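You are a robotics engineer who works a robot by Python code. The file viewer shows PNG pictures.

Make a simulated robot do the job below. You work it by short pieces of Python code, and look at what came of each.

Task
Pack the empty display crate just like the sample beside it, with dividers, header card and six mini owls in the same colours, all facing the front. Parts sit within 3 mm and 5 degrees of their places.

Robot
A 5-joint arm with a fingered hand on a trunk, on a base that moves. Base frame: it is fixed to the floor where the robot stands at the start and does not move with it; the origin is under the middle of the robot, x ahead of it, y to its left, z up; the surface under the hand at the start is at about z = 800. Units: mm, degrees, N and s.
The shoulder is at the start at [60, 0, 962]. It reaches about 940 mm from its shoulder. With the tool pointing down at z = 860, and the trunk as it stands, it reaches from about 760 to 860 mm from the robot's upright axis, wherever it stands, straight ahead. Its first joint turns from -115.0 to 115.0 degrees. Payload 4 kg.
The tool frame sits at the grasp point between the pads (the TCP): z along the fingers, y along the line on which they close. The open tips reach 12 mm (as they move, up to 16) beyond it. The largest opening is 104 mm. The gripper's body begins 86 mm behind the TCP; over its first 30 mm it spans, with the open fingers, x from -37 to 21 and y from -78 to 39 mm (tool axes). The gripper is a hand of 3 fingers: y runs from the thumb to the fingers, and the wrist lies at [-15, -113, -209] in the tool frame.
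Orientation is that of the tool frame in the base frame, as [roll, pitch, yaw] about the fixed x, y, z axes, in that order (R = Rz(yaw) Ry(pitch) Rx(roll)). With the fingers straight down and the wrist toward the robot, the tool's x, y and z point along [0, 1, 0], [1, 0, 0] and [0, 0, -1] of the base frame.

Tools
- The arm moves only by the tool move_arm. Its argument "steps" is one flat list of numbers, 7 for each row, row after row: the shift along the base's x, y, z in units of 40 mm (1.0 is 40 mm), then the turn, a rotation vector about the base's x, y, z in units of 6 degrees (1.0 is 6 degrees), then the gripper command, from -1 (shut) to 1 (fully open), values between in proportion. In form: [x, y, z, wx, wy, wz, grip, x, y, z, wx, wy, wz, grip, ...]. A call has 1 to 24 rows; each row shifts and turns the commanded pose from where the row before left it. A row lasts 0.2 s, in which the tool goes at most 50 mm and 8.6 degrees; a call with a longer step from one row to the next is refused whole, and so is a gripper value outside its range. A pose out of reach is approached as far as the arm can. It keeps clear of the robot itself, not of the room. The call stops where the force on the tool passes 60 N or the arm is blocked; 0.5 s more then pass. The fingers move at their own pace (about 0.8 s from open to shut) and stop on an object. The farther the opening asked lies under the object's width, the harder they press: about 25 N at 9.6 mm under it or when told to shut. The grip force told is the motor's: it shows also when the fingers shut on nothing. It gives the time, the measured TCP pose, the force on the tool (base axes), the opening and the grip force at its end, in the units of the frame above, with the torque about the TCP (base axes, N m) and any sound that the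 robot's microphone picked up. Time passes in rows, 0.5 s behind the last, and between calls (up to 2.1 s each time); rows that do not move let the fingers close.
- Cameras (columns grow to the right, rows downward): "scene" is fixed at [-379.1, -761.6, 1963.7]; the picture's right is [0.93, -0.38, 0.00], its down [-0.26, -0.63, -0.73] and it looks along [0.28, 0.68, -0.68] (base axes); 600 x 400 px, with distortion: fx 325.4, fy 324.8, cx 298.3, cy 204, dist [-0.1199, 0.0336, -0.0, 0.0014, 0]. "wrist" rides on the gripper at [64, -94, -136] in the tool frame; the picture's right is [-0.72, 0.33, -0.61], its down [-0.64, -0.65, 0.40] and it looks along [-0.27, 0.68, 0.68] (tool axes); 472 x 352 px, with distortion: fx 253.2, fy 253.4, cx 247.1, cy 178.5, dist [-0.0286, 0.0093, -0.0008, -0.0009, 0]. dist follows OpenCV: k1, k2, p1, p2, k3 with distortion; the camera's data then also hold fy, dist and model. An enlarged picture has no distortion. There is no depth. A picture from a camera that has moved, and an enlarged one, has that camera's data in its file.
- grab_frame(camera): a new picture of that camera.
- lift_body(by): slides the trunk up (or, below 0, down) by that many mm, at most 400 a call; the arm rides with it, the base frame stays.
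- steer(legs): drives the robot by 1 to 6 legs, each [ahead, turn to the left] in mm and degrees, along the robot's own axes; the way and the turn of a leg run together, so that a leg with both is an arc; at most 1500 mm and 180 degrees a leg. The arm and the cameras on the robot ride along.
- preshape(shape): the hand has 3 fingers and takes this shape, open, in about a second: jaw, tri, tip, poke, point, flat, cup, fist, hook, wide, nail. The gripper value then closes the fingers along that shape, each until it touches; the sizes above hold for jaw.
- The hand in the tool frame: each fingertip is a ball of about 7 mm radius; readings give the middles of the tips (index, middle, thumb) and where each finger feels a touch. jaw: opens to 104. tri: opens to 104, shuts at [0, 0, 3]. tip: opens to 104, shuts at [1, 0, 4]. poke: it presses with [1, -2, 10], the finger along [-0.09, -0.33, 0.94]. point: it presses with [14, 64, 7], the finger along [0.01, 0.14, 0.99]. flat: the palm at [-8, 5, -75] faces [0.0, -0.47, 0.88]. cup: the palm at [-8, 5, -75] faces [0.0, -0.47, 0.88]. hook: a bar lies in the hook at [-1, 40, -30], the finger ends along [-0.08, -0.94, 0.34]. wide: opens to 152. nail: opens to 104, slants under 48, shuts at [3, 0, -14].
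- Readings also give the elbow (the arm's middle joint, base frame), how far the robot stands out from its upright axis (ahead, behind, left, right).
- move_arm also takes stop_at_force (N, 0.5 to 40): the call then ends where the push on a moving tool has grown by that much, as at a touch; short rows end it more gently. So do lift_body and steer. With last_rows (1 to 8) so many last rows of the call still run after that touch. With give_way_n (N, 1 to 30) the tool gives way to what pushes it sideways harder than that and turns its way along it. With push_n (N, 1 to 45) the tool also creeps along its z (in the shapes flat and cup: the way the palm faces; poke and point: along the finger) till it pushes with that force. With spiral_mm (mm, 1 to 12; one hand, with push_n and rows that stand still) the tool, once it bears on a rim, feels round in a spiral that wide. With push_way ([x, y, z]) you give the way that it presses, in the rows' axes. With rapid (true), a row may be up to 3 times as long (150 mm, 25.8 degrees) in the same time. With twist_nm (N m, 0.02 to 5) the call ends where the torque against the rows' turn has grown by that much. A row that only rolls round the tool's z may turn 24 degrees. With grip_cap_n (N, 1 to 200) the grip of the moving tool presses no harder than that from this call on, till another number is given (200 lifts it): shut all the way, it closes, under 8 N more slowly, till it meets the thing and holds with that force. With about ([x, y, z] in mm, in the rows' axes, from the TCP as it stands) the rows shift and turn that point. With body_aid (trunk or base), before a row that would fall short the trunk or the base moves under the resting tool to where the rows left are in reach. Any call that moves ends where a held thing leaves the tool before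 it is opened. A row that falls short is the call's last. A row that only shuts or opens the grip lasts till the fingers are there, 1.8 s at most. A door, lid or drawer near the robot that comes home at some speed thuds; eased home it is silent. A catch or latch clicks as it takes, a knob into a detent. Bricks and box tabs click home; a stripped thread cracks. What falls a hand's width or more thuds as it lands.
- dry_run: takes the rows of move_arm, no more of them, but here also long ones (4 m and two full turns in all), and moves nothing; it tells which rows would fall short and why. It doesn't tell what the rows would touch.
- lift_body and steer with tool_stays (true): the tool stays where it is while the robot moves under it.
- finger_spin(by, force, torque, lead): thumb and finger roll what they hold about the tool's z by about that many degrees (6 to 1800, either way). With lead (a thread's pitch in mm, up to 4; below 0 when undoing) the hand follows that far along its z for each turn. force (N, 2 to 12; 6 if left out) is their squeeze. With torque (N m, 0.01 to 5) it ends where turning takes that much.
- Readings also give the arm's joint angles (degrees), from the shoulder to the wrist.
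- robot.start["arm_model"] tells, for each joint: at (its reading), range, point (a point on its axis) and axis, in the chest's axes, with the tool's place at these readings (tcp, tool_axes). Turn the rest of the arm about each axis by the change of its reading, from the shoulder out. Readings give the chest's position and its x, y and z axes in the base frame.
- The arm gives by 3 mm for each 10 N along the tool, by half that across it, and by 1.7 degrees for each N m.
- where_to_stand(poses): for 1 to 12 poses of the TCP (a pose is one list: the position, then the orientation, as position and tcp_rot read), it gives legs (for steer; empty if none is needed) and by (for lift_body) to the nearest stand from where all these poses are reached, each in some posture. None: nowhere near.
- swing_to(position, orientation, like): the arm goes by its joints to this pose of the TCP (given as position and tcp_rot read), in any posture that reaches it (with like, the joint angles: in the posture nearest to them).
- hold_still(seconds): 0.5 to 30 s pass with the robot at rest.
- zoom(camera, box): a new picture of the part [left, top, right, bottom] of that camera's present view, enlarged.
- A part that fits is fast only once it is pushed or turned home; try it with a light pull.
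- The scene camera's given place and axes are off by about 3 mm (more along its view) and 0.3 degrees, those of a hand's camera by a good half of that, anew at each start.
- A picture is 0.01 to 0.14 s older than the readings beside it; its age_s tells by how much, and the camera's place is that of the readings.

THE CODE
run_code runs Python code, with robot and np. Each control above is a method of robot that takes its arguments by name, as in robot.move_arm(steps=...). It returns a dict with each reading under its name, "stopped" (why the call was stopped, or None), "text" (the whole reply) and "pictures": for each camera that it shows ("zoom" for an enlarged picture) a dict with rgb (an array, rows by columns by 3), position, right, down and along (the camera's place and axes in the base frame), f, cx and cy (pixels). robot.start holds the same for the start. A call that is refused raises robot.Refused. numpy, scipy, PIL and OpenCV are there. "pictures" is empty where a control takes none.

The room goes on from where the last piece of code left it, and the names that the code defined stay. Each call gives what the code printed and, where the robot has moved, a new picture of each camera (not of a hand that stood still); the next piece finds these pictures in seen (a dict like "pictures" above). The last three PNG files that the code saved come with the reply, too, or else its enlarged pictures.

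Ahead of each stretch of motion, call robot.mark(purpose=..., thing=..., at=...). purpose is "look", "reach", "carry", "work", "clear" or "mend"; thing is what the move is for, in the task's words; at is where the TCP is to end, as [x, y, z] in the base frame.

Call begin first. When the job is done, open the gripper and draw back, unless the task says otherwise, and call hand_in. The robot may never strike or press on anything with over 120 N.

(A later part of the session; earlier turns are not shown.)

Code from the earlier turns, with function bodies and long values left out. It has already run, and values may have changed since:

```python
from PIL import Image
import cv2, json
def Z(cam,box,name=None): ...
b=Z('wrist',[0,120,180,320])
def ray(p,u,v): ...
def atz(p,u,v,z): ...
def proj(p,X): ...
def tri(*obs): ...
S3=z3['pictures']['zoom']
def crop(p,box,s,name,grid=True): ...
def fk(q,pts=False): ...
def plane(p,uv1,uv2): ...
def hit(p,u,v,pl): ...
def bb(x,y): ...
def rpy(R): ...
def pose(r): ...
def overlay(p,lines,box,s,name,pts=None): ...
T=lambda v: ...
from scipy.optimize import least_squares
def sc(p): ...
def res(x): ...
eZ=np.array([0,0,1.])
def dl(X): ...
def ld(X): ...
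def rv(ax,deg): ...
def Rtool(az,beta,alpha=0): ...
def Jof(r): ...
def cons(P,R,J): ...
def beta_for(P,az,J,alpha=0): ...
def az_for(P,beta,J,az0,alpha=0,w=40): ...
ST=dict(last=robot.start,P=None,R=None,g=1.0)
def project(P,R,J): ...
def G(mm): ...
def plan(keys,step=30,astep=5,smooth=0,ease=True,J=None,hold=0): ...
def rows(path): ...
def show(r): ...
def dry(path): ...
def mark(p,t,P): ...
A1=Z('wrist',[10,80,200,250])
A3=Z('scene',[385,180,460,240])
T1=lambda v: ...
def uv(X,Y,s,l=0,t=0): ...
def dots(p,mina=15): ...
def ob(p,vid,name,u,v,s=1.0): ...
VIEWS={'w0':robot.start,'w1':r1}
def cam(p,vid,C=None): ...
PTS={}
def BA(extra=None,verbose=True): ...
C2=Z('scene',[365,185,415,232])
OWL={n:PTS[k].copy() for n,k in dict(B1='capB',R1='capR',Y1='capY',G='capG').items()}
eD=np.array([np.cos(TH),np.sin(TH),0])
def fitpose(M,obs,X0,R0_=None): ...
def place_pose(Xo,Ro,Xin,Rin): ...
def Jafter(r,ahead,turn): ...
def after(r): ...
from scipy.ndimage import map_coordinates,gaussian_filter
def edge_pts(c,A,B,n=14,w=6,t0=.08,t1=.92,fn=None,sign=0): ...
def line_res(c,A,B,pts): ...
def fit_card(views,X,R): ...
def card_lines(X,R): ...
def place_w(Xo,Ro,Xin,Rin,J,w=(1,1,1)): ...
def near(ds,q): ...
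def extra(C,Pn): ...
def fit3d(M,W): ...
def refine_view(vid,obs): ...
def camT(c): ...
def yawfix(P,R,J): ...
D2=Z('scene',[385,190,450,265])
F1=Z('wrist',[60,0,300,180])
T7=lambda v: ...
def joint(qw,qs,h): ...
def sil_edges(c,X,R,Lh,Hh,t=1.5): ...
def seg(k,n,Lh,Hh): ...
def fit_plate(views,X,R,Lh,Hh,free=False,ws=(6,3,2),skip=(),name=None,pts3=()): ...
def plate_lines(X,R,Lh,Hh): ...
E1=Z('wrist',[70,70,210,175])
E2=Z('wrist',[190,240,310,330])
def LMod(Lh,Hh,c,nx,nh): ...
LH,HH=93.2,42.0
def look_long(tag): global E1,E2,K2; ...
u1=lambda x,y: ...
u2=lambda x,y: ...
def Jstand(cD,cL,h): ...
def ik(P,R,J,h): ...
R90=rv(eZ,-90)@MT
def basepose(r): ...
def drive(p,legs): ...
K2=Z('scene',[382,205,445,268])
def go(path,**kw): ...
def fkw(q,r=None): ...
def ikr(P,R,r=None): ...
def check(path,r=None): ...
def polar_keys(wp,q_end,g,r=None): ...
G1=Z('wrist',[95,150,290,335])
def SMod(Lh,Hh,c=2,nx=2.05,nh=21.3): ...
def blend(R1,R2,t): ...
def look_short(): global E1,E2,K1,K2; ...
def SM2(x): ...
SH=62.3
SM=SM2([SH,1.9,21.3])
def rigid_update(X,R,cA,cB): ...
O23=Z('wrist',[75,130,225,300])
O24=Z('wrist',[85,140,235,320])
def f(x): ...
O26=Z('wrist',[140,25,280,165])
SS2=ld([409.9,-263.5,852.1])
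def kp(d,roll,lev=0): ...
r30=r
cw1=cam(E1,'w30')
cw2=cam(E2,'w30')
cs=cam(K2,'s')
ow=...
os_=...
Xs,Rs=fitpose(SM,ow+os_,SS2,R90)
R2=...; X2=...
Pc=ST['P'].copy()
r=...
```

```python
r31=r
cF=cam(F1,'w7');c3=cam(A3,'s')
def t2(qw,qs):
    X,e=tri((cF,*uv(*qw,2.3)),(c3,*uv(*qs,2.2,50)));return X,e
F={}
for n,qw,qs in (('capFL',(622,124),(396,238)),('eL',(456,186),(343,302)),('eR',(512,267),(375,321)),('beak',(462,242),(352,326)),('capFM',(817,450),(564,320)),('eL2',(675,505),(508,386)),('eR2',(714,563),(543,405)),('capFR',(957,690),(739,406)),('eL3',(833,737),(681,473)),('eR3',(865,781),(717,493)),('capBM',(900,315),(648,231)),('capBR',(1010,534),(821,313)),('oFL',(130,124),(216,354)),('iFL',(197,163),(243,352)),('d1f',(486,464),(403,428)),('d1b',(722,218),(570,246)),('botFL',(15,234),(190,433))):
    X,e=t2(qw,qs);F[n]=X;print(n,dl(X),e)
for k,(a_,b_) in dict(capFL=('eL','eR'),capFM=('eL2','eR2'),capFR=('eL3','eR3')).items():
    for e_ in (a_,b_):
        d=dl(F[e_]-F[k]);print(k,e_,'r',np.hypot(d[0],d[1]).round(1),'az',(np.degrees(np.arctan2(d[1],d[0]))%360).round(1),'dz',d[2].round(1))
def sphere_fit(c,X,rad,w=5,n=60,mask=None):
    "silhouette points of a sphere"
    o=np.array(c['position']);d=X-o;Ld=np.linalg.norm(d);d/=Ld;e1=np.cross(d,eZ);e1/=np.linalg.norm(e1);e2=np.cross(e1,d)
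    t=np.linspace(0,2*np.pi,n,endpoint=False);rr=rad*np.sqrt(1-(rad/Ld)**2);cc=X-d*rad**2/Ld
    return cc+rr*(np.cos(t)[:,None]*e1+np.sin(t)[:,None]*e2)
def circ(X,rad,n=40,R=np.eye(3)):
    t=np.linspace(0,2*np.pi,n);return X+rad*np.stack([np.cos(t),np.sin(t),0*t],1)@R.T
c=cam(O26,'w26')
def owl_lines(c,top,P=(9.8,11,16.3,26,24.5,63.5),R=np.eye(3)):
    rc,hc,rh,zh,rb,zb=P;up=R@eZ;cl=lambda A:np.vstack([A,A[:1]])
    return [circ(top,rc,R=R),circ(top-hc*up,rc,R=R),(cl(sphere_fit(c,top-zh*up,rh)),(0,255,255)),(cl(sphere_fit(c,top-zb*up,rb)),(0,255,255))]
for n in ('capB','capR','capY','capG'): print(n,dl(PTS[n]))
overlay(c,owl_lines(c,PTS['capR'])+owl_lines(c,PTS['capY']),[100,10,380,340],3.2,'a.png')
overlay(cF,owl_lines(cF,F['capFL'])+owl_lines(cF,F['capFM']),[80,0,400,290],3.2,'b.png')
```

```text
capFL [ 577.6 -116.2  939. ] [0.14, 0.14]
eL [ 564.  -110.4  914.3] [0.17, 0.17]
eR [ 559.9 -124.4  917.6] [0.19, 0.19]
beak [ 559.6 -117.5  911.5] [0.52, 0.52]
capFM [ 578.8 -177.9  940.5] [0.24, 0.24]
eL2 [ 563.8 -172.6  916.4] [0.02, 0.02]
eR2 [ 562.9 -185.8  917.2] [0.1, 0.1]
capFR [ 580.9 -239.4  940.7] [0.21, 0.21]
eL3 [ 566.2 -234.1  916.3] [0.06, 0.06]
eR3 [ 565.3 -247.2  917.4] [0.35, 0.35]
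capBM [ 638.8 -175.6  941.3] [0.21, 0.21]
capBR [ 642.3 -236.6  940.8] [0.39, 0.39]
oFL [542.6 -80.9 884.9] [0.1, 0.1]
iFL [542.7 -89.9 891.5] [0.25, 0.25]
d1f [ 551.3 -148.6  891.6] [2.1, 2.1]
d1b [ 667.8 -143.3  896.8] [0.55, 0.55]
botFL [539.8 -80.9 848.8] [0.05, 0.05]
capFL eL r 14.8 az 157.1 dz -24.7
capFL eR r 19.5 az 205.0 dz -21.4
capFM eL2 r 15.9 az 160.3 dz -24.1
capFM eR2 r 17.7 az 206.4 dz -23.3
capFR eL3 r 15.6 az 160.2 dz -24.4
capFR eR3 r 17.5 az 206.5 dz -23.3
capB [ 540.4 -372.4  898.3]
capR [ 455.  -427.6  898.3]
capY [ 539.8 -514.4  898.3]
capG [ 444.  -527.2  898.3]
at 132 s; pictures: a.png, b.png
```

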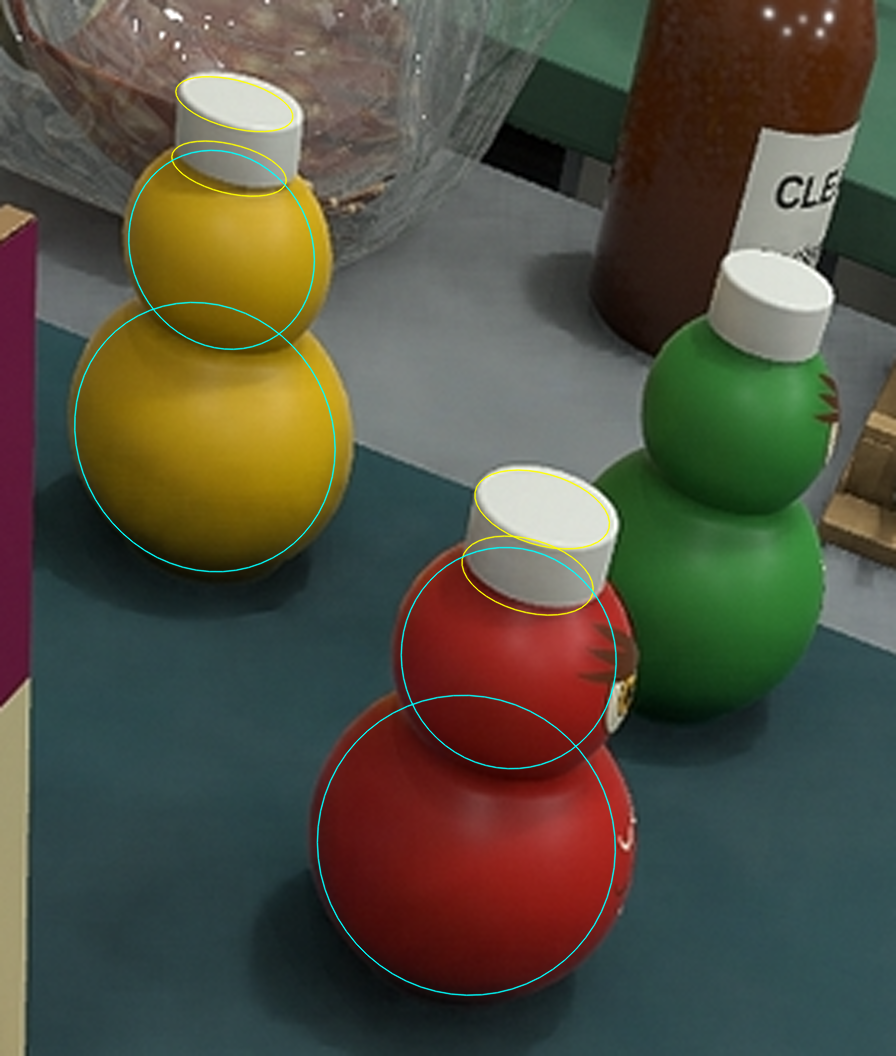

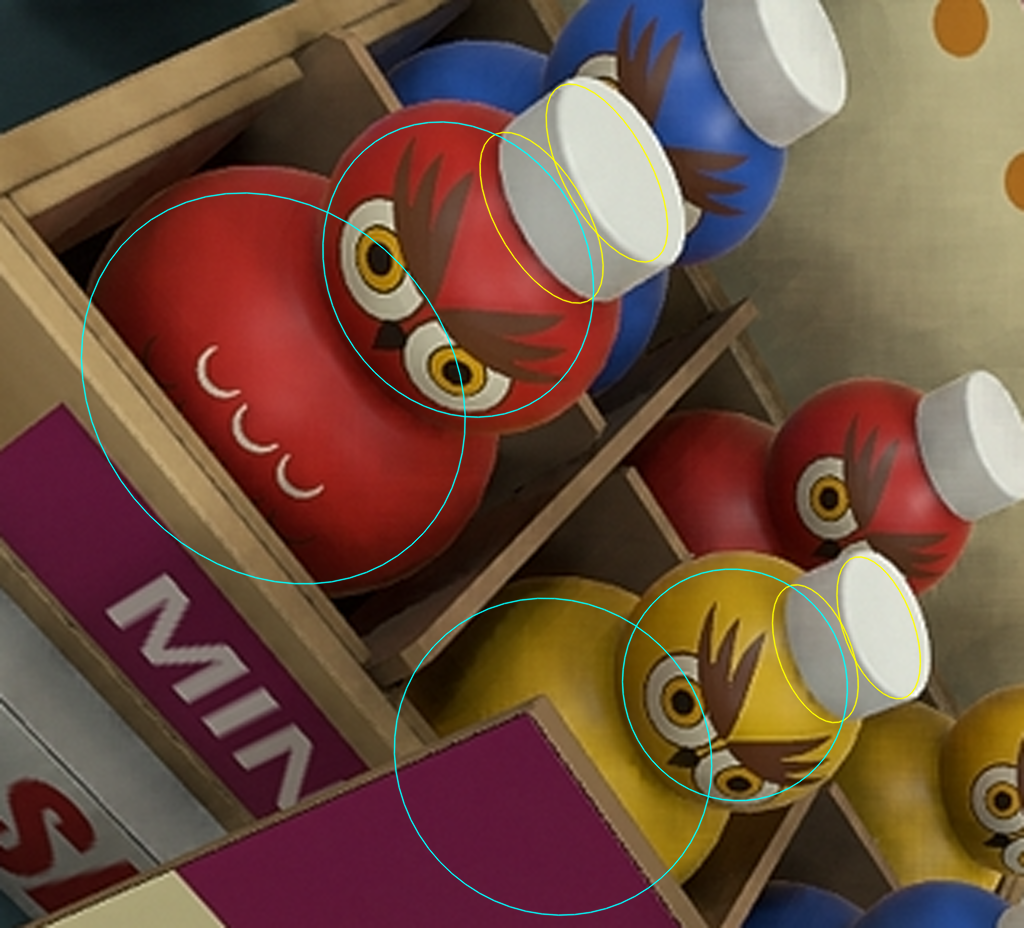

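```python
OP=np.array([10.2,10.0,18.0,25.5,26.5,61.5])
def hits_sphere(o,X,C,rad):
    d=X-o;Ld=np.linalg.norm(d,axis=1);d=d/Ld[:,None];t=d@(C-o);return (np.sum((C-o)**2)-t*t)<(rad)**2
def owl_contour(c,top,up,P):
    rc,hc,rh,zh,rb,zb=P;o=np.array(c['position']);Ch=top-zh*up;Cb=top-zb*up;Cc=top-hc*.5*up
    e1=np.cross(up,top-o);e1/=np.linalg.norm(e1);e2=np.cross(e1,up)   # e2 points away from the camera
    Hd=sphere_fit(c,Ch,rh,n=48);Bd=sphere_fit(c,Cb,rb,n=56)
    t=np.linspace(.1,np.pi-.1,14);far=top+rc*(np.cos(t)[:,None]*e1+np.sin(t)[:,None]*e2)
    nearb=top-hc*up+rc*(np.cos(t)[:,None]*e1-np.sin(t)[:,None]*e2)
    s=np.linspace(.25,.75,3);sides=np.vstack([top-hc*s_*up+sg*rc*e1 for sg in(1,-1) for s_ in s])
    pts=np.vstack([Hd,Bd,far,nearb,sides])
    cen=np.vstack([np.tile(Ch,(48,1)),np.tile(Cb,(56,1)),np.tile(top,(14,1)),np.tile(top-hc*up,(14,1)),[top-hc*s_*up for sg in(1,-1) for s_ in s]])
    ok=np.r_[~hits_sphere(o,Hd,Cb,rb+1)&~hits_sphere(o,Hd,Cc,rc+3),~hits_sphere(o,Bd,Ch,rh+1.5)&~hits_sphere(o,Bd,Cc,rc+3),np.ones(34,bool)]
    kind=np.r_[np.zeros(48),np.ones(56),2*np.ones(34)]
    return pts,cen,ok,kind
def colfn(col):
    if col=='R': return lambda p:(p[:,0]-np.maximum(p[:,1],p[:,2]))/(p.sum(1)+40)*200
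    if col=='B': return lambda p:(p[:,2]-p[:,1])/(p.sum(1)+40)*400
    if col=='Y': return lambda p:((p[:,0]+p[:,1])/2-p[:,2])/(p.sum(1)+40)*300
    if col=='G': return lambda p:(p[:,1]-np.maximum(p[:,0],p[:,2]))/(p.sum(1)+40)*300
def owl_edges(c,top,up,P,col,wmm):
    if 'sm' not in c: c['sm']=gaussian_filter(c['rgb'].astype(float),(.7,.7,0))
    im=c['sm'];Hh,Ww=im.shape[:2];pts,cen,ok,kind=owl_contour(c,top,up,P);q=proj(c,pts);qc=proj(c,cen);out=[]
    tang=np.zeros_like(q)
    for a_,b_,closed in((0,48,1),(48,104,1),(104,118,0),(118,132,0),(132,135,0),(135,138,0)):
        tang[a_:b_]=np.roll(q[a_:b_],-1,0)-np.roll(q[a_:b_],1,0) if closed else np.gradient(q[a_:b_],axis=0)
    w=max(2.,wmm*c['f']/np.linalg.norm(top-c['position']));s=np.arange(-w,w+.01,.25)
    for i in np.where(ok)[0]:
        nn=np.array([tang[i,1],-tang[i,0]]);nn/=np.linalg.norm(nn)+1e-9
        if nn@(q[i]-qc[i])<0: nn=-nn
        if not(w+2<q[i,0]<Ww-w-2 and w+2<q[i,1]<Hh-w-2): continue
        prof=np.stack([map_coordinates(im[...,k],[q[i,1]+s*nn[1],q[i,0]+s*nn[0]],order=1) for k in range(3)],1)
        v=prof.min(1) if kind[i]==2 else colfn(col)(prof)
        if kind[i]<2:
            if v[0]<25 or v[0]-v[-1]<15: continue
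            dv=prof[0]-prof[-1];v=(prof-prof[-1])@dv/np.linalg.norm(dv)
        elif v[0]-v[-1]<25: continue
        g=-gaussian_filter(np.gradient(v),2);j=int(np.argmax(g))
        if j in(0,len(s)-1): continue
        out.append((i,q[i]+(s[j]+.125*(g[j-1]-g[j+1])/(g[j-1]-2*g[j]+g[j+1]-1e-9))*nn,nn))
    return out
def fit_owl(cams,top,col,zsig=.3,tilt=0,P=None,free=False,ws=(4,2,1.2),up=eZ,quiet=False):
    P=OP if P is None else P;top0=top.copy();x=np.r_[np.zeros(3),dl(up)[:2]*100,np.zeros(6)]
    def un(x):
        u=ld([x[3]*.01,x[4]*.01,1]);return top0+x[:3],u/np.linalg.norm(u),P+x[5:]*free
    for w in ws:
        t_,u_,P_=un(x);E=[(c,owl_edges(c,t_,u_,P_,col,w)) for c in cams]
        def f(x):
            t_,u_,P_=un(x);r=[]
            for c,e in E:
                if not e: continue
                q=proj(c,owl_contour(c,t_,u_,P_)[0]);sg=max(.4,.12*c['f']/np.linalg.norm(t_-c['position']))
                r+=[(q[i]-p)@n/sg for i,p,n in e]
            return np.array(r)
        def g(x):
            r=f(x);sc_=max(1.5,w*2)
            return np.r_[np.sign(r)*sc_*np.sqrt(np.log1p((r/sc_)**2)),x[2]/zsig*3,x[3:5]/(tilt*1.745+1e-2),x[5:]*.1]
        x=least_squares(g,x).x
    t_,u_,P_=un(x)
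    if not quiet: print('n',[len(e) for c,e in E],'med',np.median(np.abs(f(x))).round(2),'top',dl(t_),'tilt',np.degrees(dl(u_)[:2]),*( [np.round(P_,2).tolist()] if free else []))
    return (t_,u_,P_) if free else (t_,u_)
cS3=cam(S3,'s');c26=cam(O26,'w26');c24=cam(O24,'w24');c23=cam(O23,'w23')
for n,col in (('capR','R'),('capY','Y'),('capB','B')):
    for c in (cS3,c26,c23): fit_owl([c],PTS[n],col,free=True)
fit_owl([cF,c3],F['capFL'],'R',zsig=9,free=True);fit_owl([cF,c3],F['capFM'],'Y',zsig=9,free=True)
```

```text
n [89] med 0.14 top [ 455.5 -427.2  898.3] tilt [ 0. -0.] [10.42, 9.73, 18.22, 25.83, 26.55, 62.1]
n [91] med 0.32 top [ 454.5 -428.6  898.3] tilt [0. 0.] [10.47, 9.58, 18.45, 26.17, 26.7, 62.25]
n [82] med 0.14 top [ 454.8 -427.4  898.3] tilt [-0.  0.] [10.4, 9.75, 18.29, 25.86, 26.73, 62.48]
n [82] med 0.17 top [ 540.5 -514.8  898.3] tilt [ 0. -0.] [10.41, 9.63, 18.53, 26.55, 26.77, 62.12]
n [88] med 0.31 top [ 539.3 -516.3  898.3] tilt [-0. -0.] [10.5, 9.57, 18.37, 26.08, 26.73, 62.56]
n [86] med 0.18 top [ 540.1 -515.2  898.3] tilt [-0.  0.] [10.33, 9.9, 18.32, 26.04, 26.87, 62.68]
n [85] med 0.29 top [ 541.3 -372.6  898.3] tilt [ 0. -0.] [10.35, 9.91, 18.39, 27.32, 26.69, 61.72]
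n [8] med 0.77 top [ 543.4 -383.6  898.3] tilt [0. 0.] [6.5, 18.6, 18.0, 25.5, 26.5, 61.5]
n [89] med 0.25 top [ 540.9 -372.8  898.3] tilt [-0.  0.] [10.46, 9.58, 18.47, 26.14, 26.87, 62.34]
n [75, 66] med 0.64 top [ 576.3 -116.9  941.7] tilt [-0. -0.] [10.41, 9.49, 18.31, 26.23, 26.6, 61.84]
n [54, 71] med 0.55 top [ 579.3 -178.1  941.4] tilt [-0. -0.] [10.4, 9.61, 18.38, 26.37, 26.5, 61.73]
at 132 s; pictures: none, as the robot has not moved
```

```python
OP=np.array([10.42,9.7,18.35,26.1,26.7,62.3])
LON=np.arange(0,360,1.);LATH=np.arange(50,-26,-1.5);LATB=np.arange(45,-16,-1.5)
def unwrap(c,top,up=eZ):
    rc,hc,rh,zh,rb,zb=OP;o=np.array(c['position']);ex=eD-up*(eD@up);ex/=np.linalg.norm(ex);ey=np.cross(up,ex);ims=[];vs=[]
    for C,rad,LAT in((top-zh*up,rh,LATH),(top-zb*up,rb,LATB)):
        lo,la=np.meshgrid(np.radians(LON),np.radians(LAT));N=(np.cos(la)*np.cos(lo))[...,None]*ex+(np.cos(la)*np.sin(lo))[...,None]*ey+np.sin(la)[...,None]*up
        X=(C+rad*N).reshape(-1,3);V=o-X;V/=np.linalg.norm(V,axis=1)[:,None];cs_=np.sum(V*N.reshape(-1,3),1);q=proj(c,X)
        im=np.stack([map_coordinates(c['rgb'][...,k].astype(float),[q[:,1],q[:,0]],order=1,cval=-1) for k in range(3)],1)
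        v=np.clip((cs_-.12)/.4,0,1)*(im[:,0]>=0)
        if rad==rb: v*=~hits_sphere(o,X,top-zh*up,rh+.8)
        else: v*=~(hits_sphere(o,X,top-hc*.6*up,rc+1.5)&(la.ravel()>25))
        ims.append(im.reshape(*lo.shape,3));vs.append(v.reshape(lo.shape))
    return np.vstack(ims),np.vstack(vs)
def white(im):
    mx=im.max(2);mn=im.min(2);return np.clip((mn/(mx+25)-.33)/.35,0,1)*np.clip((mx-35)/40,0,1)
def dark(im,v):
    L_=im.max(2);bg=gaussian_filter(L_*(v>0),(9,16),mode=('nearest','wrap'))/(gaussian_filter((v>0)*1.,(9,16),mode=('nearest','wrap'))+1e-3)
    return np.clip((.85-L_/(bg+5))/.35,0,1)
def feat(im,v): return white(im)-.7*dark(im,v)
tFL,_=fit_owl([cF],ld([576.3,-116.9,941.7]),'R')
imT,vT=unwrap(cF,tFL);fT=feat(imT,vT)
def sym(a_):
    i=(2*a_-LON)%360;g=lambda A:np.stack([np.interp(i,LON,row,period=360) for row in A]);w=vT*g(vT);return np.sum(w*fT*g(fT))/np.sqrt(np.sum(w*fT**2)*np.sum(w*g(fT)**2))
aa=np.arange(170,196,.25);ss=[sym(a_) for a_ in aa];a0=aa[int(np.argmax(ss))];print('sample facing',a0,max(ss))
sh=lambda A,i:np.stack([np.interp(i%360,LON,row,period=360) for row in A])
rel=(LON+180)%360-180
w1,w2=sh(vT,a0+rel)**2,sh(vT,a0-rel)**2;TPL=(sh(fT,a0+rel)*w1+sh(fT,a0-rel)*w2)/(w1+w2+.05)*(np.abs(rel)<62)
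TPL=gaussian_filter(TPL,(.7,1),mode=('nearest','wrap'))
def yaw_of(c,top,up=eZ,guess=None,name=None,mask=None):
    im,v=unwrap(c,top,up)
    if mask is not None: v=v*mask(im)
    f_=feat(im,v);F_=lambda A:np.fft.rfft(A,axis=1);cc=lambda A,B:np.fft.irfft(F_(A)*np.conj(F_(B)),360,axis=1).sum(0)
    sc_=cc(v*f_,TPL)/np.sqrt(cc(v,TPL**2)+8)/np.sqrt(np.sum(v*f_**2)+1)
    if guess is not None: sc_=np.where(np.abs((LON-guess+180)%360-180)<35,sc_,-1)
    j=int(np.argmax(sc_));y=j+.5*(sc_[j-1]-sc_[(j+1)%360])/(sc_[j-1]-2*sc_[j]+sc_[(j+1)%360])
    pic=np.clip(im*(v[...,None]>0),0,255).astype(np.uint8);pic=cv2.resize(pic,None,fx=3,fy=2,interpolation=cv2.INTER_LINEAR)
    for d_,col in((0,(0,255,0)),(23,(0,255,255)),(-23,(0,255,255))):
        X=int(((y+d_)%360+.5)*3);cv2.line(pic,(X,0),(X,35),col,1);cv2.line(pic,(X,95),(X,110),col,1)
    cv2.putText(pic,'%s %.1f (%.2f)'%(name or '',y,sc_[j]),(5,175),0,.5,(255,255,255),1)
    return y,sc_[j],pic
def survey(items,fn='a.png'):
    pics=[];res=[]
    for nm,c,top,col in items:
        t_,u_=fit_owl([c],top,col);y,s_,p=yaw_of(c,t_,name=nm);pics.append(p);res.append((t_,y,s_));print('  ',nm,'facing %.1f score %.2f'%(y,s_))
    Image.fromarray(np.vstack(pics)).save(fn);return res
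cC2=cam(C2,'s');cG1=cam(G1,'w17');cA1=cam(A1,'w1');cb=cam(b,'w0')
survey([('FM scene',c3,ld([579.3,-178.1,941.5]),'Y'),('FR scene',c3,ld([581.3,-239.4,941.5]),'B'),('R1 scene',cS3,PTS['capR'],'R'),('R1 w24',c24,PTS['capR'],'R'),('Y1 scene',cS3,PTS['capY'],'Y'),('Y1 w23',c23,PTS['capY'],'Y')])
LO=Z('scene',[368,185,412,232]);cLO=cam(LO,'s');cD2=cam(D2,'s')
survey([('Y2',cC2,ld([405.8,-52,898.3]),'Y'),('R2',cC2,ld([532,-22.3,898.3]),'R'),('B2',cam(A3,'s'),ld([663,-26,898.3]),'B'),('B1',cS3,PTS['capB'],'B')],'b.png')
```

```text
n [73] med 0.39 top [ 576.7 -116.9  941.6] tilt [-0. -0.]
sample facing 182.25 0.9702872012206363
n [70] med 0.36 top [ 578.7 -178.3  941.5] tilt [ 0. -0.]
   FM scene facing 182.5 score 0.86
n [71] med 0.48 top [ 581.2 -239.8  941.5] tilt [-0.  0.]
   FR scene facing 182.4 score 0.66
n [89] med 0.35 top [ 455.6 -427.2  898.3] tilt [-0. -0.]
   R1 scene facing 198.4 score 0.72
n [83] med 0.25 top [ 455.5 -428.5  898.3] tilt [-0.  0.]
   R1 w24 facing 197.7 score 0.58
n [83] med 0.2 top [ 540.5 -514.8  898.3] tilt [-0. -0.]
   Y1 scene facing 221.3 score 0.29
n [86] med 0.39 top [ 539.8 -515.3  898.4] tilt [0. 0.]
   Y1 w23 facing 292.1 score 0.42
n [91] med 0.33 top [407.7 -50.8 898.3] tilt [-0. -0.]
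   Y2 facing 301.2 score 0.52
n [87] med 0.34 top [534.4 -21.  898.3] tilt [-0. -0.]
   R2 facing 204.1 score 0.10
n [39] med 1.9 top [664.6 -24.9 898.3] tilt [-0.  0.]
   B2 facing 281.1 score 0.06
n [85] med 0.22 top [ 541.2 -372.6  898.3] tilt [-0. -0.]
   B1 facing 226.3 score 0.06
at 132 s; pictures: a.png, b.png
```

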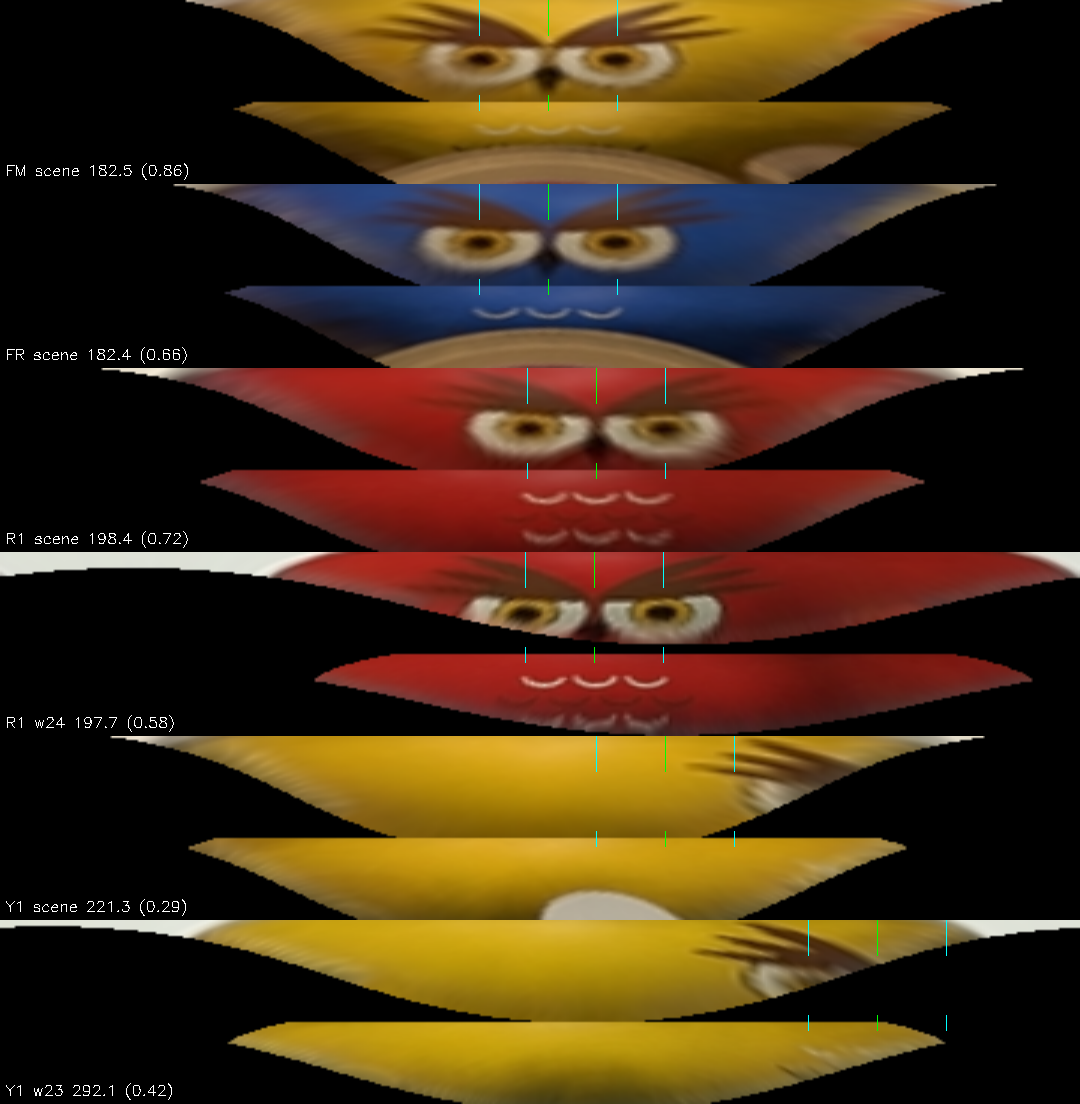

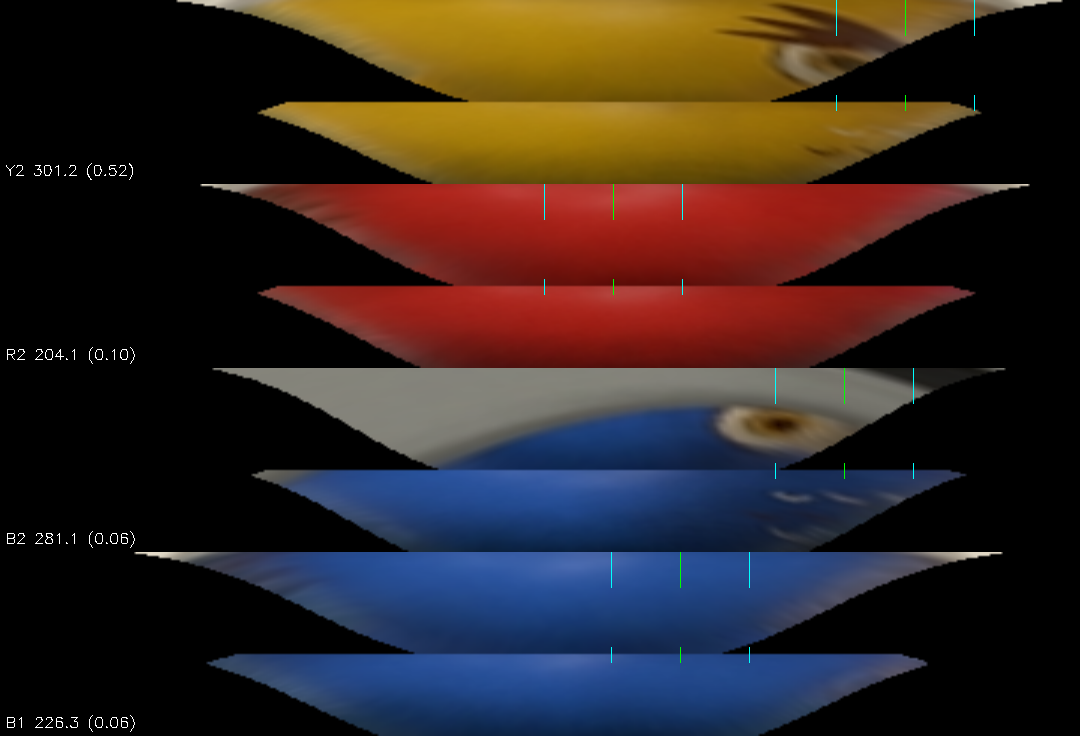

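```python
Pc=ST['P'].copy();Rc_=ST['R'].copy();J0=Jof(ST['last'])
def Rdown(P,J,alpha=0):
    d=dl(P-J);return Rtool(az_for(P,0,J,np.degrees(np.arctan2(d[1],d[0])),alpha),0,alpha)
Pe=ld([500,75,1010]);Re=Rdown(Pe,J0)
ST['g']=G(14)
keys=[(Pc+[0,0,35],Rc_,G(14)),(ld([382,-230,950]),Rc_,G(14)),(ld([400,-100,1005]),blend(Rc_,Re,.45),G(14)),(Pe,Re,G(14))]
p2=plan(keys,step=38,astep=6,smooth=.7);check(p2);print(len(p2))
mark('clear','short divider',Pe)
r=go([(Pc,Rc_,G(14))]*2+p2)
N3=Z('scene',[382,212,440,268]);crop(N3,[100,20,520,396],2.6,'c.png')
if not r.get('short'):
    OWL['B2']=ld([664.6,-24.9,898.3])
    mark('reach','blue mini owl',OWL['B2'])
    r=robot.preshape(shape='tip');ST['last']=r;show(r);ST['g']=1.0
    b0=basepose(r)
    s=least_squares(lambda x:drive(b0,[x])[:2]-[2,305],[230,17]);leg=[float(s.x[0]),float(s.x[1])];print(leg,drive(b0,[leg]))
    r=robot.steer(legs=[leg]);after(r);print(basepose(r))
```

```text
q min [-69.9  19.6  52.6  21.    0. ] max [-45.3  56.8  84.9  38.8  39.1] err 0.0
14
t 136.0 stop: None DLz [ 500.7   73.8 1006.3] az -42.0 beta 0.2 alpha -0.2 F [-0.3 -0.1  0.2] Tq [0.01, 0.0, 0.0] w 15.3 gf 0.0
   err [ 0.7 -1.2 -3.7] [-0.   0.3  0.2] tips [[6.0, 13.5, 3.8], [-10.0, 13.4, 3.9], [-0.9, -13.8, 3.0]] q [-69.7, 19.6, 0.0, 84.9, 0.0, 38.7, -0.3]
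   > joints allow a turn about the tool's z of: [0.0, 0.0]
   > stops so far: 1
t 136.9 stop: None DLz [ 500.3   74.8 1006.2] az -42.0 beta 0.1 alpha -0.2 F [0.5 0.7 0. ] Tq [0.0, 0.02, -0.02] w 98.0 gf 0.1
   err [ 0.3 -0.2 -3.8] [0.1 0.2 0.2] tips [[1.2, 58.9, 2.3], [-9.0, -3.8, -43.2], [0.4, -57.7, 1.7]] q [-69.8, 19.6, 0.0, 84.9, 0.0, 38.7, -0.2]
   > stops so far: 1
[234.14067812972957, 17.141615883133934] [  2.  305.  -94.8]
t 138.8 stop: None DLz [ 564.4    4.8 1006.8] az -24.7 beta 0.1 alpha -0.2 F [-0.4  0.4  0.2] Tq [-0.01, -0.02, -0.03] w 98.1 gf 0.0
   err [ 64.4 -70.2  -3.2] [ 0.   0.2 17.5] tips [[1.2, 58.9, 2.3], [-9.3, -3.8, -46.2], [0.4, -59.7, 1.7]] q [-69.8, 19.6, 0.0, 84.9, 0.0, 38.7, -0.2]
   > stops so far: 1
   base [-111.6, 289.4, -72.0] J [ -0.2 249.3 962.6] chest [-113.9, 287.4, 962.6]
[  4.5 309.1 -94.5]
at 139 s; pictures: scene, wrist, c.png
```

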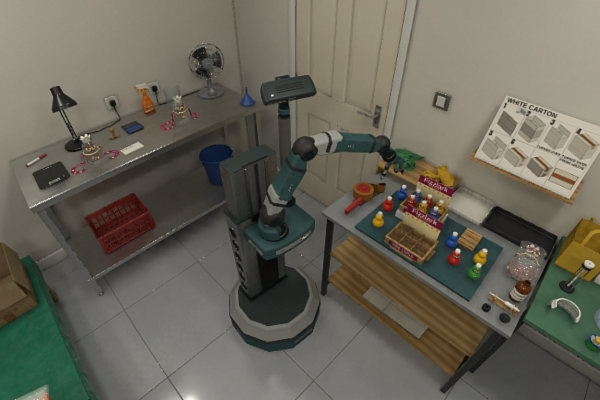

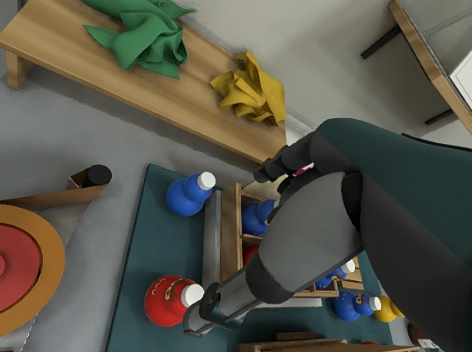

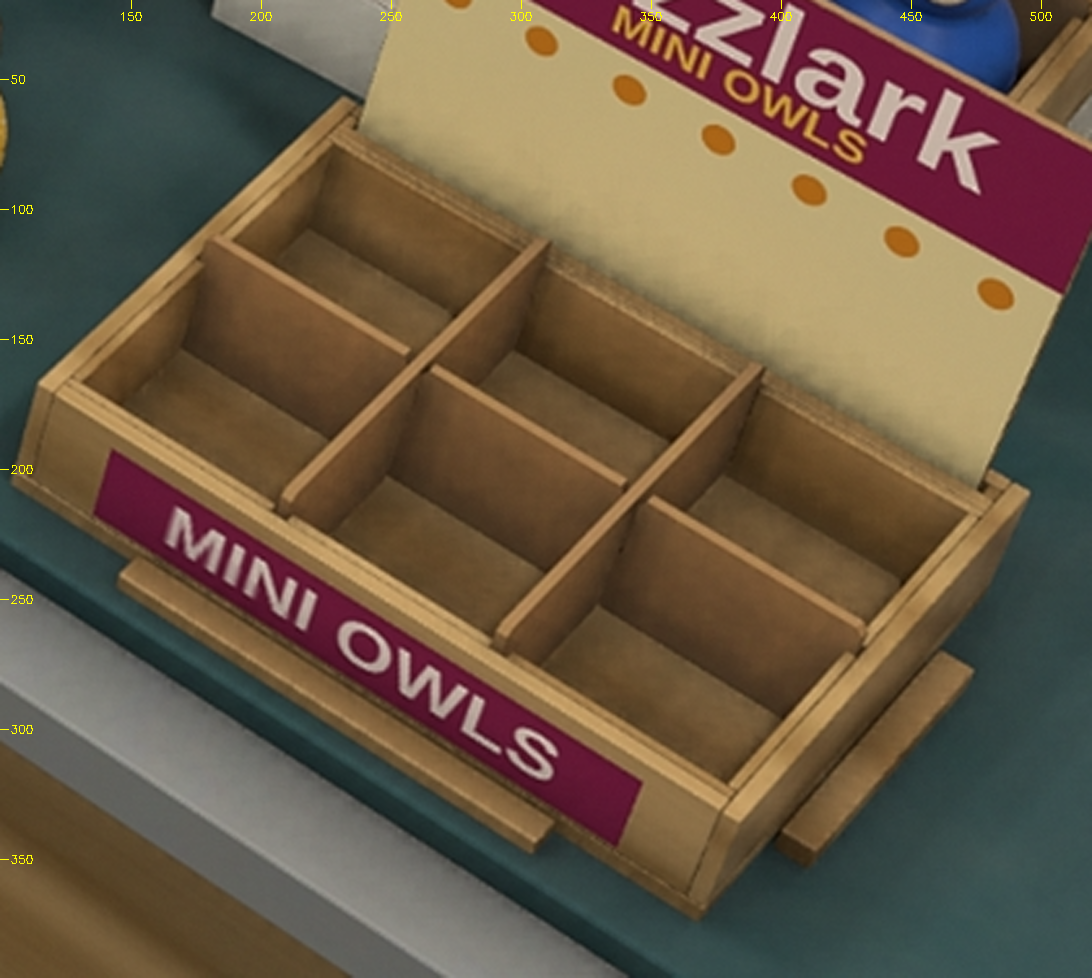

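```python
import inspect
print(OWL if not callable(OWL) else 'callable')
print(ST['g'], ST.keys())
print(ST['last']['text'])
p=robot.grab_frame(camera='wrist')
from PIL import Image
Image.fromarray(p['pictures']['wrist']['rgb']).resize((944,704),Image.LANCZOS).save('w.png')
```

```text
{'B1': array([ 641. , -138.1,  898.8]), 'R1': array([ 583.5, -221.6,  898.1]), 'Y1': array([ 694.9, -269.4,  898.8]), 'G': array([ 611.7, -318.1,  897.8]), 'Y2': array([394.5, 106.7, 898.5]), 'R2': array([499.8, 182.4, 898.5]), 'B2': array([623.7, 230.8, 898.3])}
1.0 dict_keys(['last', 'P', 'R', 'g'])
time_s: 138.8
position: [519.8, 220.0, 1006.8]
tcp_rot: [-179.8, 0.1, 87.8]
wrist_force: [-0.5, 0.2, 0.2]
torque: [-0.01, -0.02, -0.03]
gripper_width: 98.1
grip_force: 0.0
shape: tip
fingertips: [[1.2, 58.9, 2.3], [-9.3, -3.8, -46.2], [0.4, -59.7, 1.7]]
joint angles: [-69.8, 19.6, 0.0, 84.9, 0.0, 38.7, -0.2]
elbow: [52.1, 225.6, 1268.1]
trunk travel left (down, up): [-475.0, 515.0]
robot x, y, heading: [-111.6, 289.4, -72.0]
stands out: [298.0, 286.0, 648.0, 326.0]
chest position: [-113.9, 287.4, 962.6]
chest axes: [[0.3077, -0.9515, -0.0003], [0.9515, 0.3077, -0.0003], [0.0003, -0.0002, 1.0]]
stops so far: 1
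at 139 s; pictures: w.png
```

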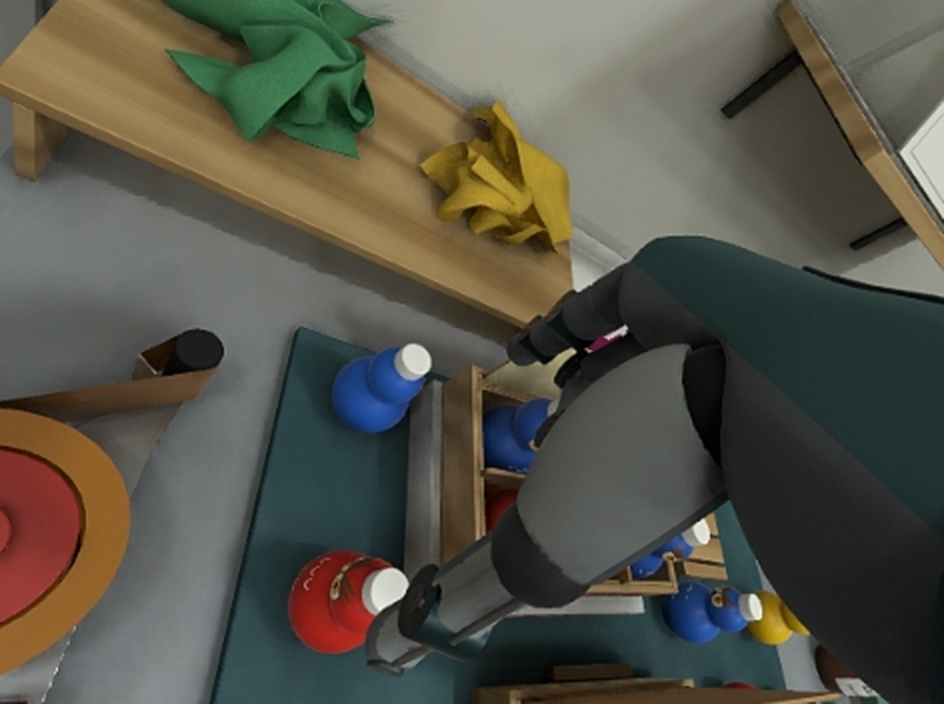

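```python
VIEWS['o1']=ST['last']
zb=Z('wrist',[150,160,235,230],'zb.png')
zr=Z('wrist',[130,260,225,340],'zr.png')
zB1=Z('wrist',[320,270,410,340],'zB1.png')
sL=Z('scene',[365,185,415,232])
sC=Z('scene',[382,205,445,268])
sR=Z('scene',[440,225,495,285])
print(zb['rgb'].shape, sL['rgb'].shape)
for k in ['B2','R2','Y2']:
    print(k); t,u=fit_owl([cam(sL,'s')],OWL[k],k[0])
t,u=fit_owl([cam(zb,'o1')],OWL['B2'],'B')
t,u=fit_owl([cam(zr,'o1')],OWL['R2'],'R')
t,u=fit_owl([cam(zB1,'o1')],OWL['B1'],'B')
```

```text
(351, 472, 3) (396, 600, 3)
B2
n [72] med 0.67 top [665.9 -24.6 898.3] tilt [ 0. -0.]
R2
n [88] med 0.36 top [534.2 -21.2 898.5] tilt [-0. -0.]
Y2
n [90] med 0.34 top [407.4 -50.9 898.5] tilt [-0. -0.]
n [83] med 0.98 top [665.5 -25.5 898.7] tilt [ 0. -0.]
n [66] med 0.7 top [533.4 -21.5 898.7] tilt [ 0. -0.]
n [81] med 0.77 top [ 539.2 -376.2  899. ] tilt [ 0. -0.]
at 139 s; pictures: zb.png, zr.png, zB1.png
```

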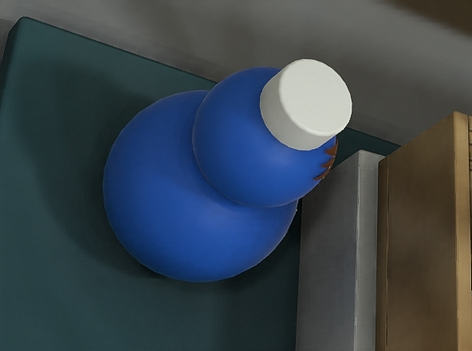

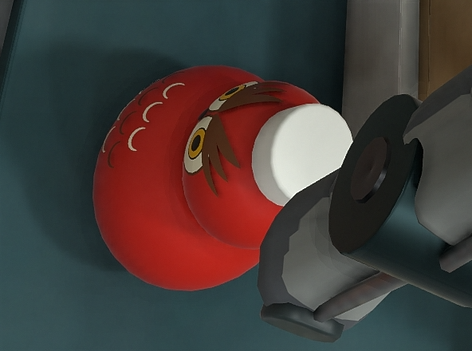

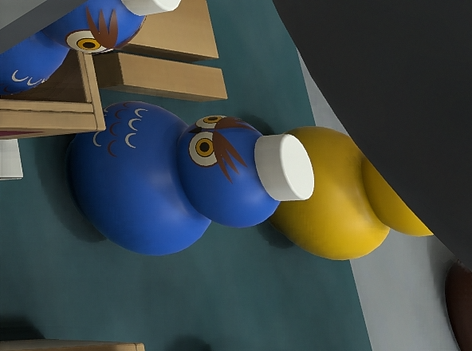

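```python
pics=[]
for k,cs in [('B2',[cam(sL,'s'),cam(zb,'o1')]),('R2',[cam(sL,'s'),cam(zr,'o1')]),('Y2',[cam(sL,'s')]),('B1',[cam(sR,'s'),cam(zB1,'o1')])]:
    t,u=fit_owl(cs,OWL[k],k[0]);OWL[k]=t
    for c in cs:
        tt,_=fit_owl([c],t,k[0],quiet=True)
        y,s_,p=yaw_of(c,tt,name=k);pics.append(p);print(k,round(y,1),round(s_,2))
Image.fromarray(np.vstack(pics)).save('a.png')
Image.fromarray(sC['rgb']).save('b.png')
Image.fromarray(sL['rgb']).save('c.png')
```

```text
n [73, 83] med 0.79 top [665.2 -25.2 899.1] tilt [0. 0.]
B2 280.3 0.53
B2 280.1 0.16
n [88, 66] med 0.6 top [533.4 -21.4 899. ] tilt [ 0. -0.]
R2 200.8 0.1
R2 58.3 0.43
n [90] med 0.34 top [407.4 -50.9 898.5] tilt [-0. -0.]
Y2 301.2 0.56
n [87, 79] med 0.69 top [ 539.  -373.1  900.5] tilt [ 0. -0.]
B1 152.1 0.07
B1 44.7 0.6
at 139 s; pictures: a.png, b.png, c.png
```

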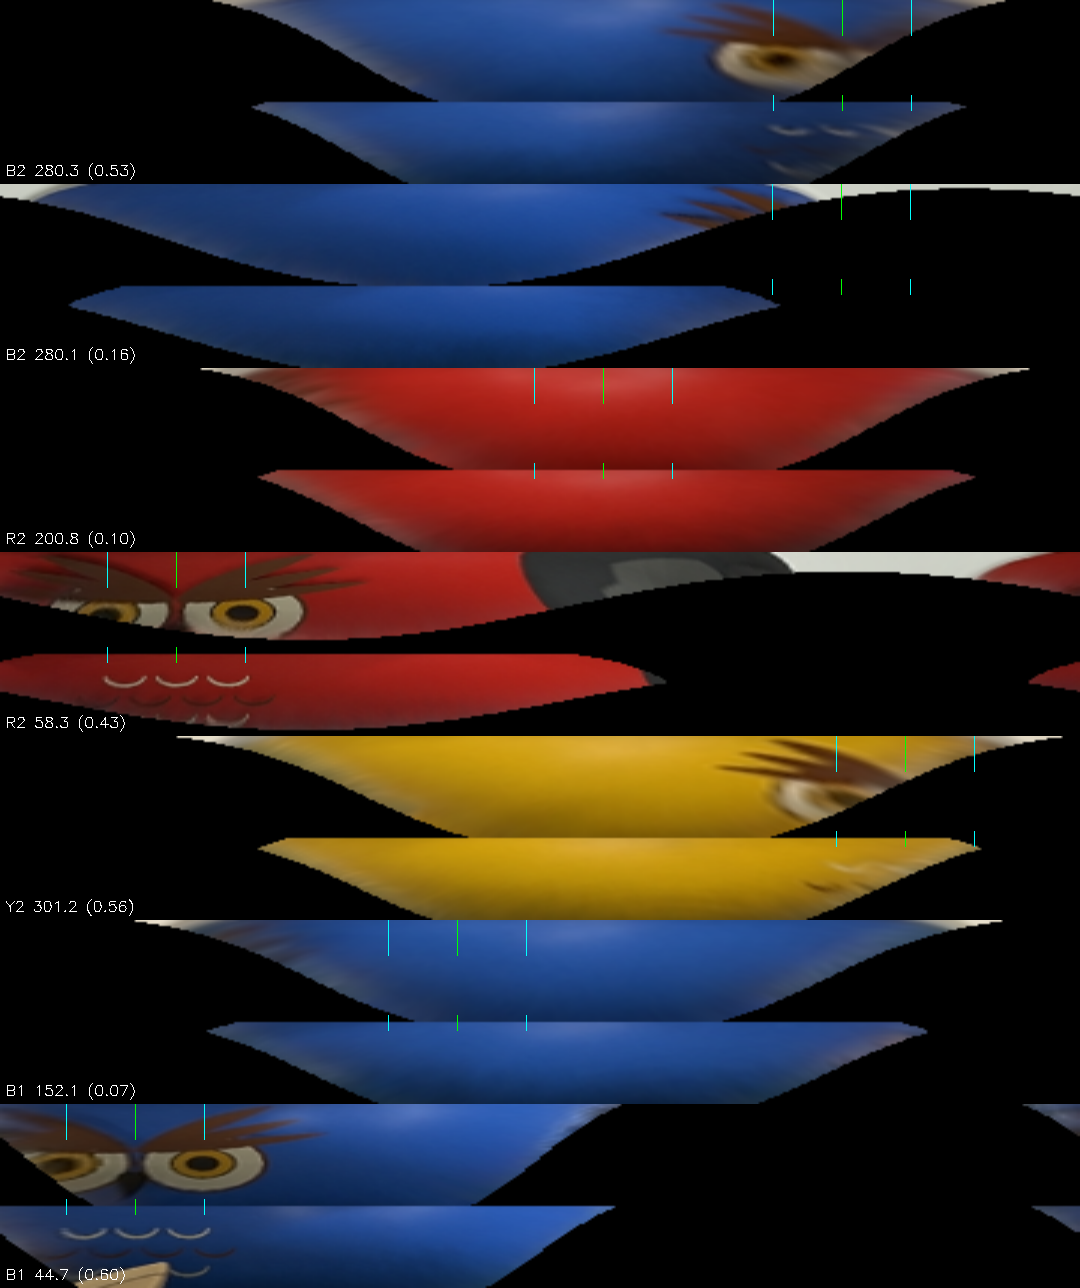

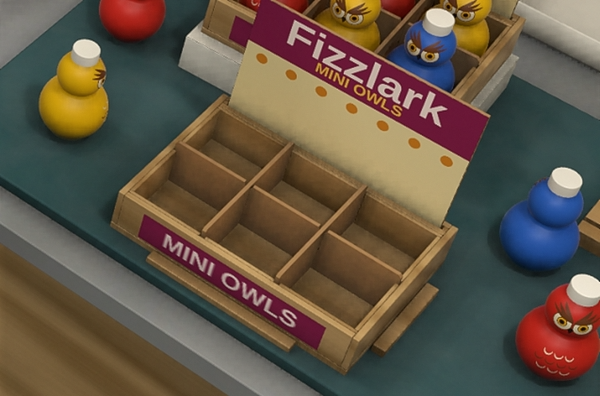

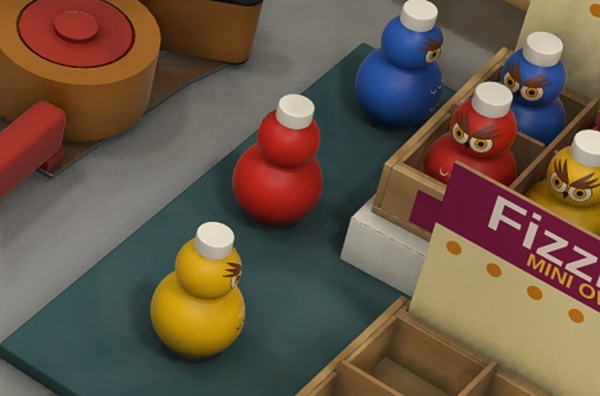

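```python
J=Jof(ST['last'])
top=OWL['B2'].copy(); top[2]=898.5
Pg=top-[0,0,1.5]
Rg=Rdown(Pg,J)
print('az pick',np.degrees(np.arctan2(dl(Rg[:,1])[1],dl(Rg[:,1])[0])))
CELL={'BL':(440.5,-171.2),'BM':(440.5,-232.8),'BR':(440.5,-294.4),'FL':(379,-171.2),'FM':(379,-232.8),'FR':(379,-294.4)}
def azof(R): v=dl(R[:,1]); return np.degrees(np.arctan2(v[1],v[0]))
for k in ['BL','BM','BR']:
    P=ld([*CELL[k],904]);print(k,azof(Rdown(P,J)))
Pa=Pg+[0,0,45]
path=plan([(Pa,Rdown(Pa,J),G(46)),(Pg+[0,0,15],Rg,G(40))],step=28,smooth=.7)
P0,R0,g0=ST['P'],ST['R'],ST['g']
path=path[:-1]+[(Pg+[0,0,15],Rg,G(40)),(Pg+[0,0,6],Rg,G(40)),(Pg,Rg,G(40))]
for P,R,g in path: print(dl(P).round(1),round(g,2))
dry(path)
```

```text
az pick -23.621846765268096
BL -45.078718919145196
BM -48.89557780676901
BR -52.21185002996742
[ 574.9    1.7 1000.1] 0.88
[595.7  -4.5 986.7] 0.65
[616.6 -10.7 973.2] 0.42
[637.5 -16.9 959.8] 0.19
[656.5 -22.6 945.3] -0.04
[665.2 -25.2 924.8] -0.18
[665.2 -25.2 912. ] -0.23
[665.2 -25.2 903. ] -0.23
[665.2 -25.2 897. ] -0.23
every row is in reach
fingertips at the last pose, as now bent (base frame): [[683.0, 231.0, 895.0], [620.0, 222.0, 944.0], [565.0, 232.0, 895.0]]
at 139 s; pictures: scene, wrist
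```

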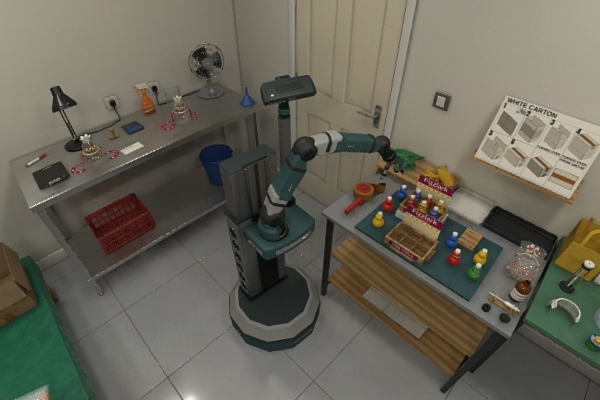

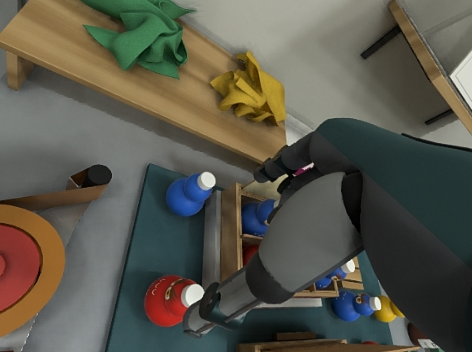

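```python
mark('reach','blue mini owl',Pg)
r=go(path)
VIEWS['o2']=r
print(r['fingertips'])
zb=Z('wrist',[190,150,350,270],'zb.png')
sL=Z('scene',[380,170,425,205],'c.png')
```

```text
t 141.0 stop: None DLz [664.7 -23.6 895.9] az -23.4 beta 0.2 alpha -0.1 F [-0.1  0.5  0. ] Tq [-0.02, -0.03, 0.03] w 40.9 gf 0.1
   err [-0.5  1.6 -1.1] [-0.1  0.2  0.3] tips [[0.6, 26.8, 4.0], [-9.3, -3.8, -46.2], [-0.5, -28.7, 2.8]] q [-71.0, 42.9, 0.0, 66.0, 0.0, 34.3, -0.1]
   > joints allow a turn about the tool's z of: [0.0, 0.0]
   > stops so far: 1
[[0.6, 26.8, 4.0], [-9.3, -3.8, -46.2], [-0.5, -28.7, 2.8]]
at 141 s; pictures: scene, wrist, zb.png, c.png
```

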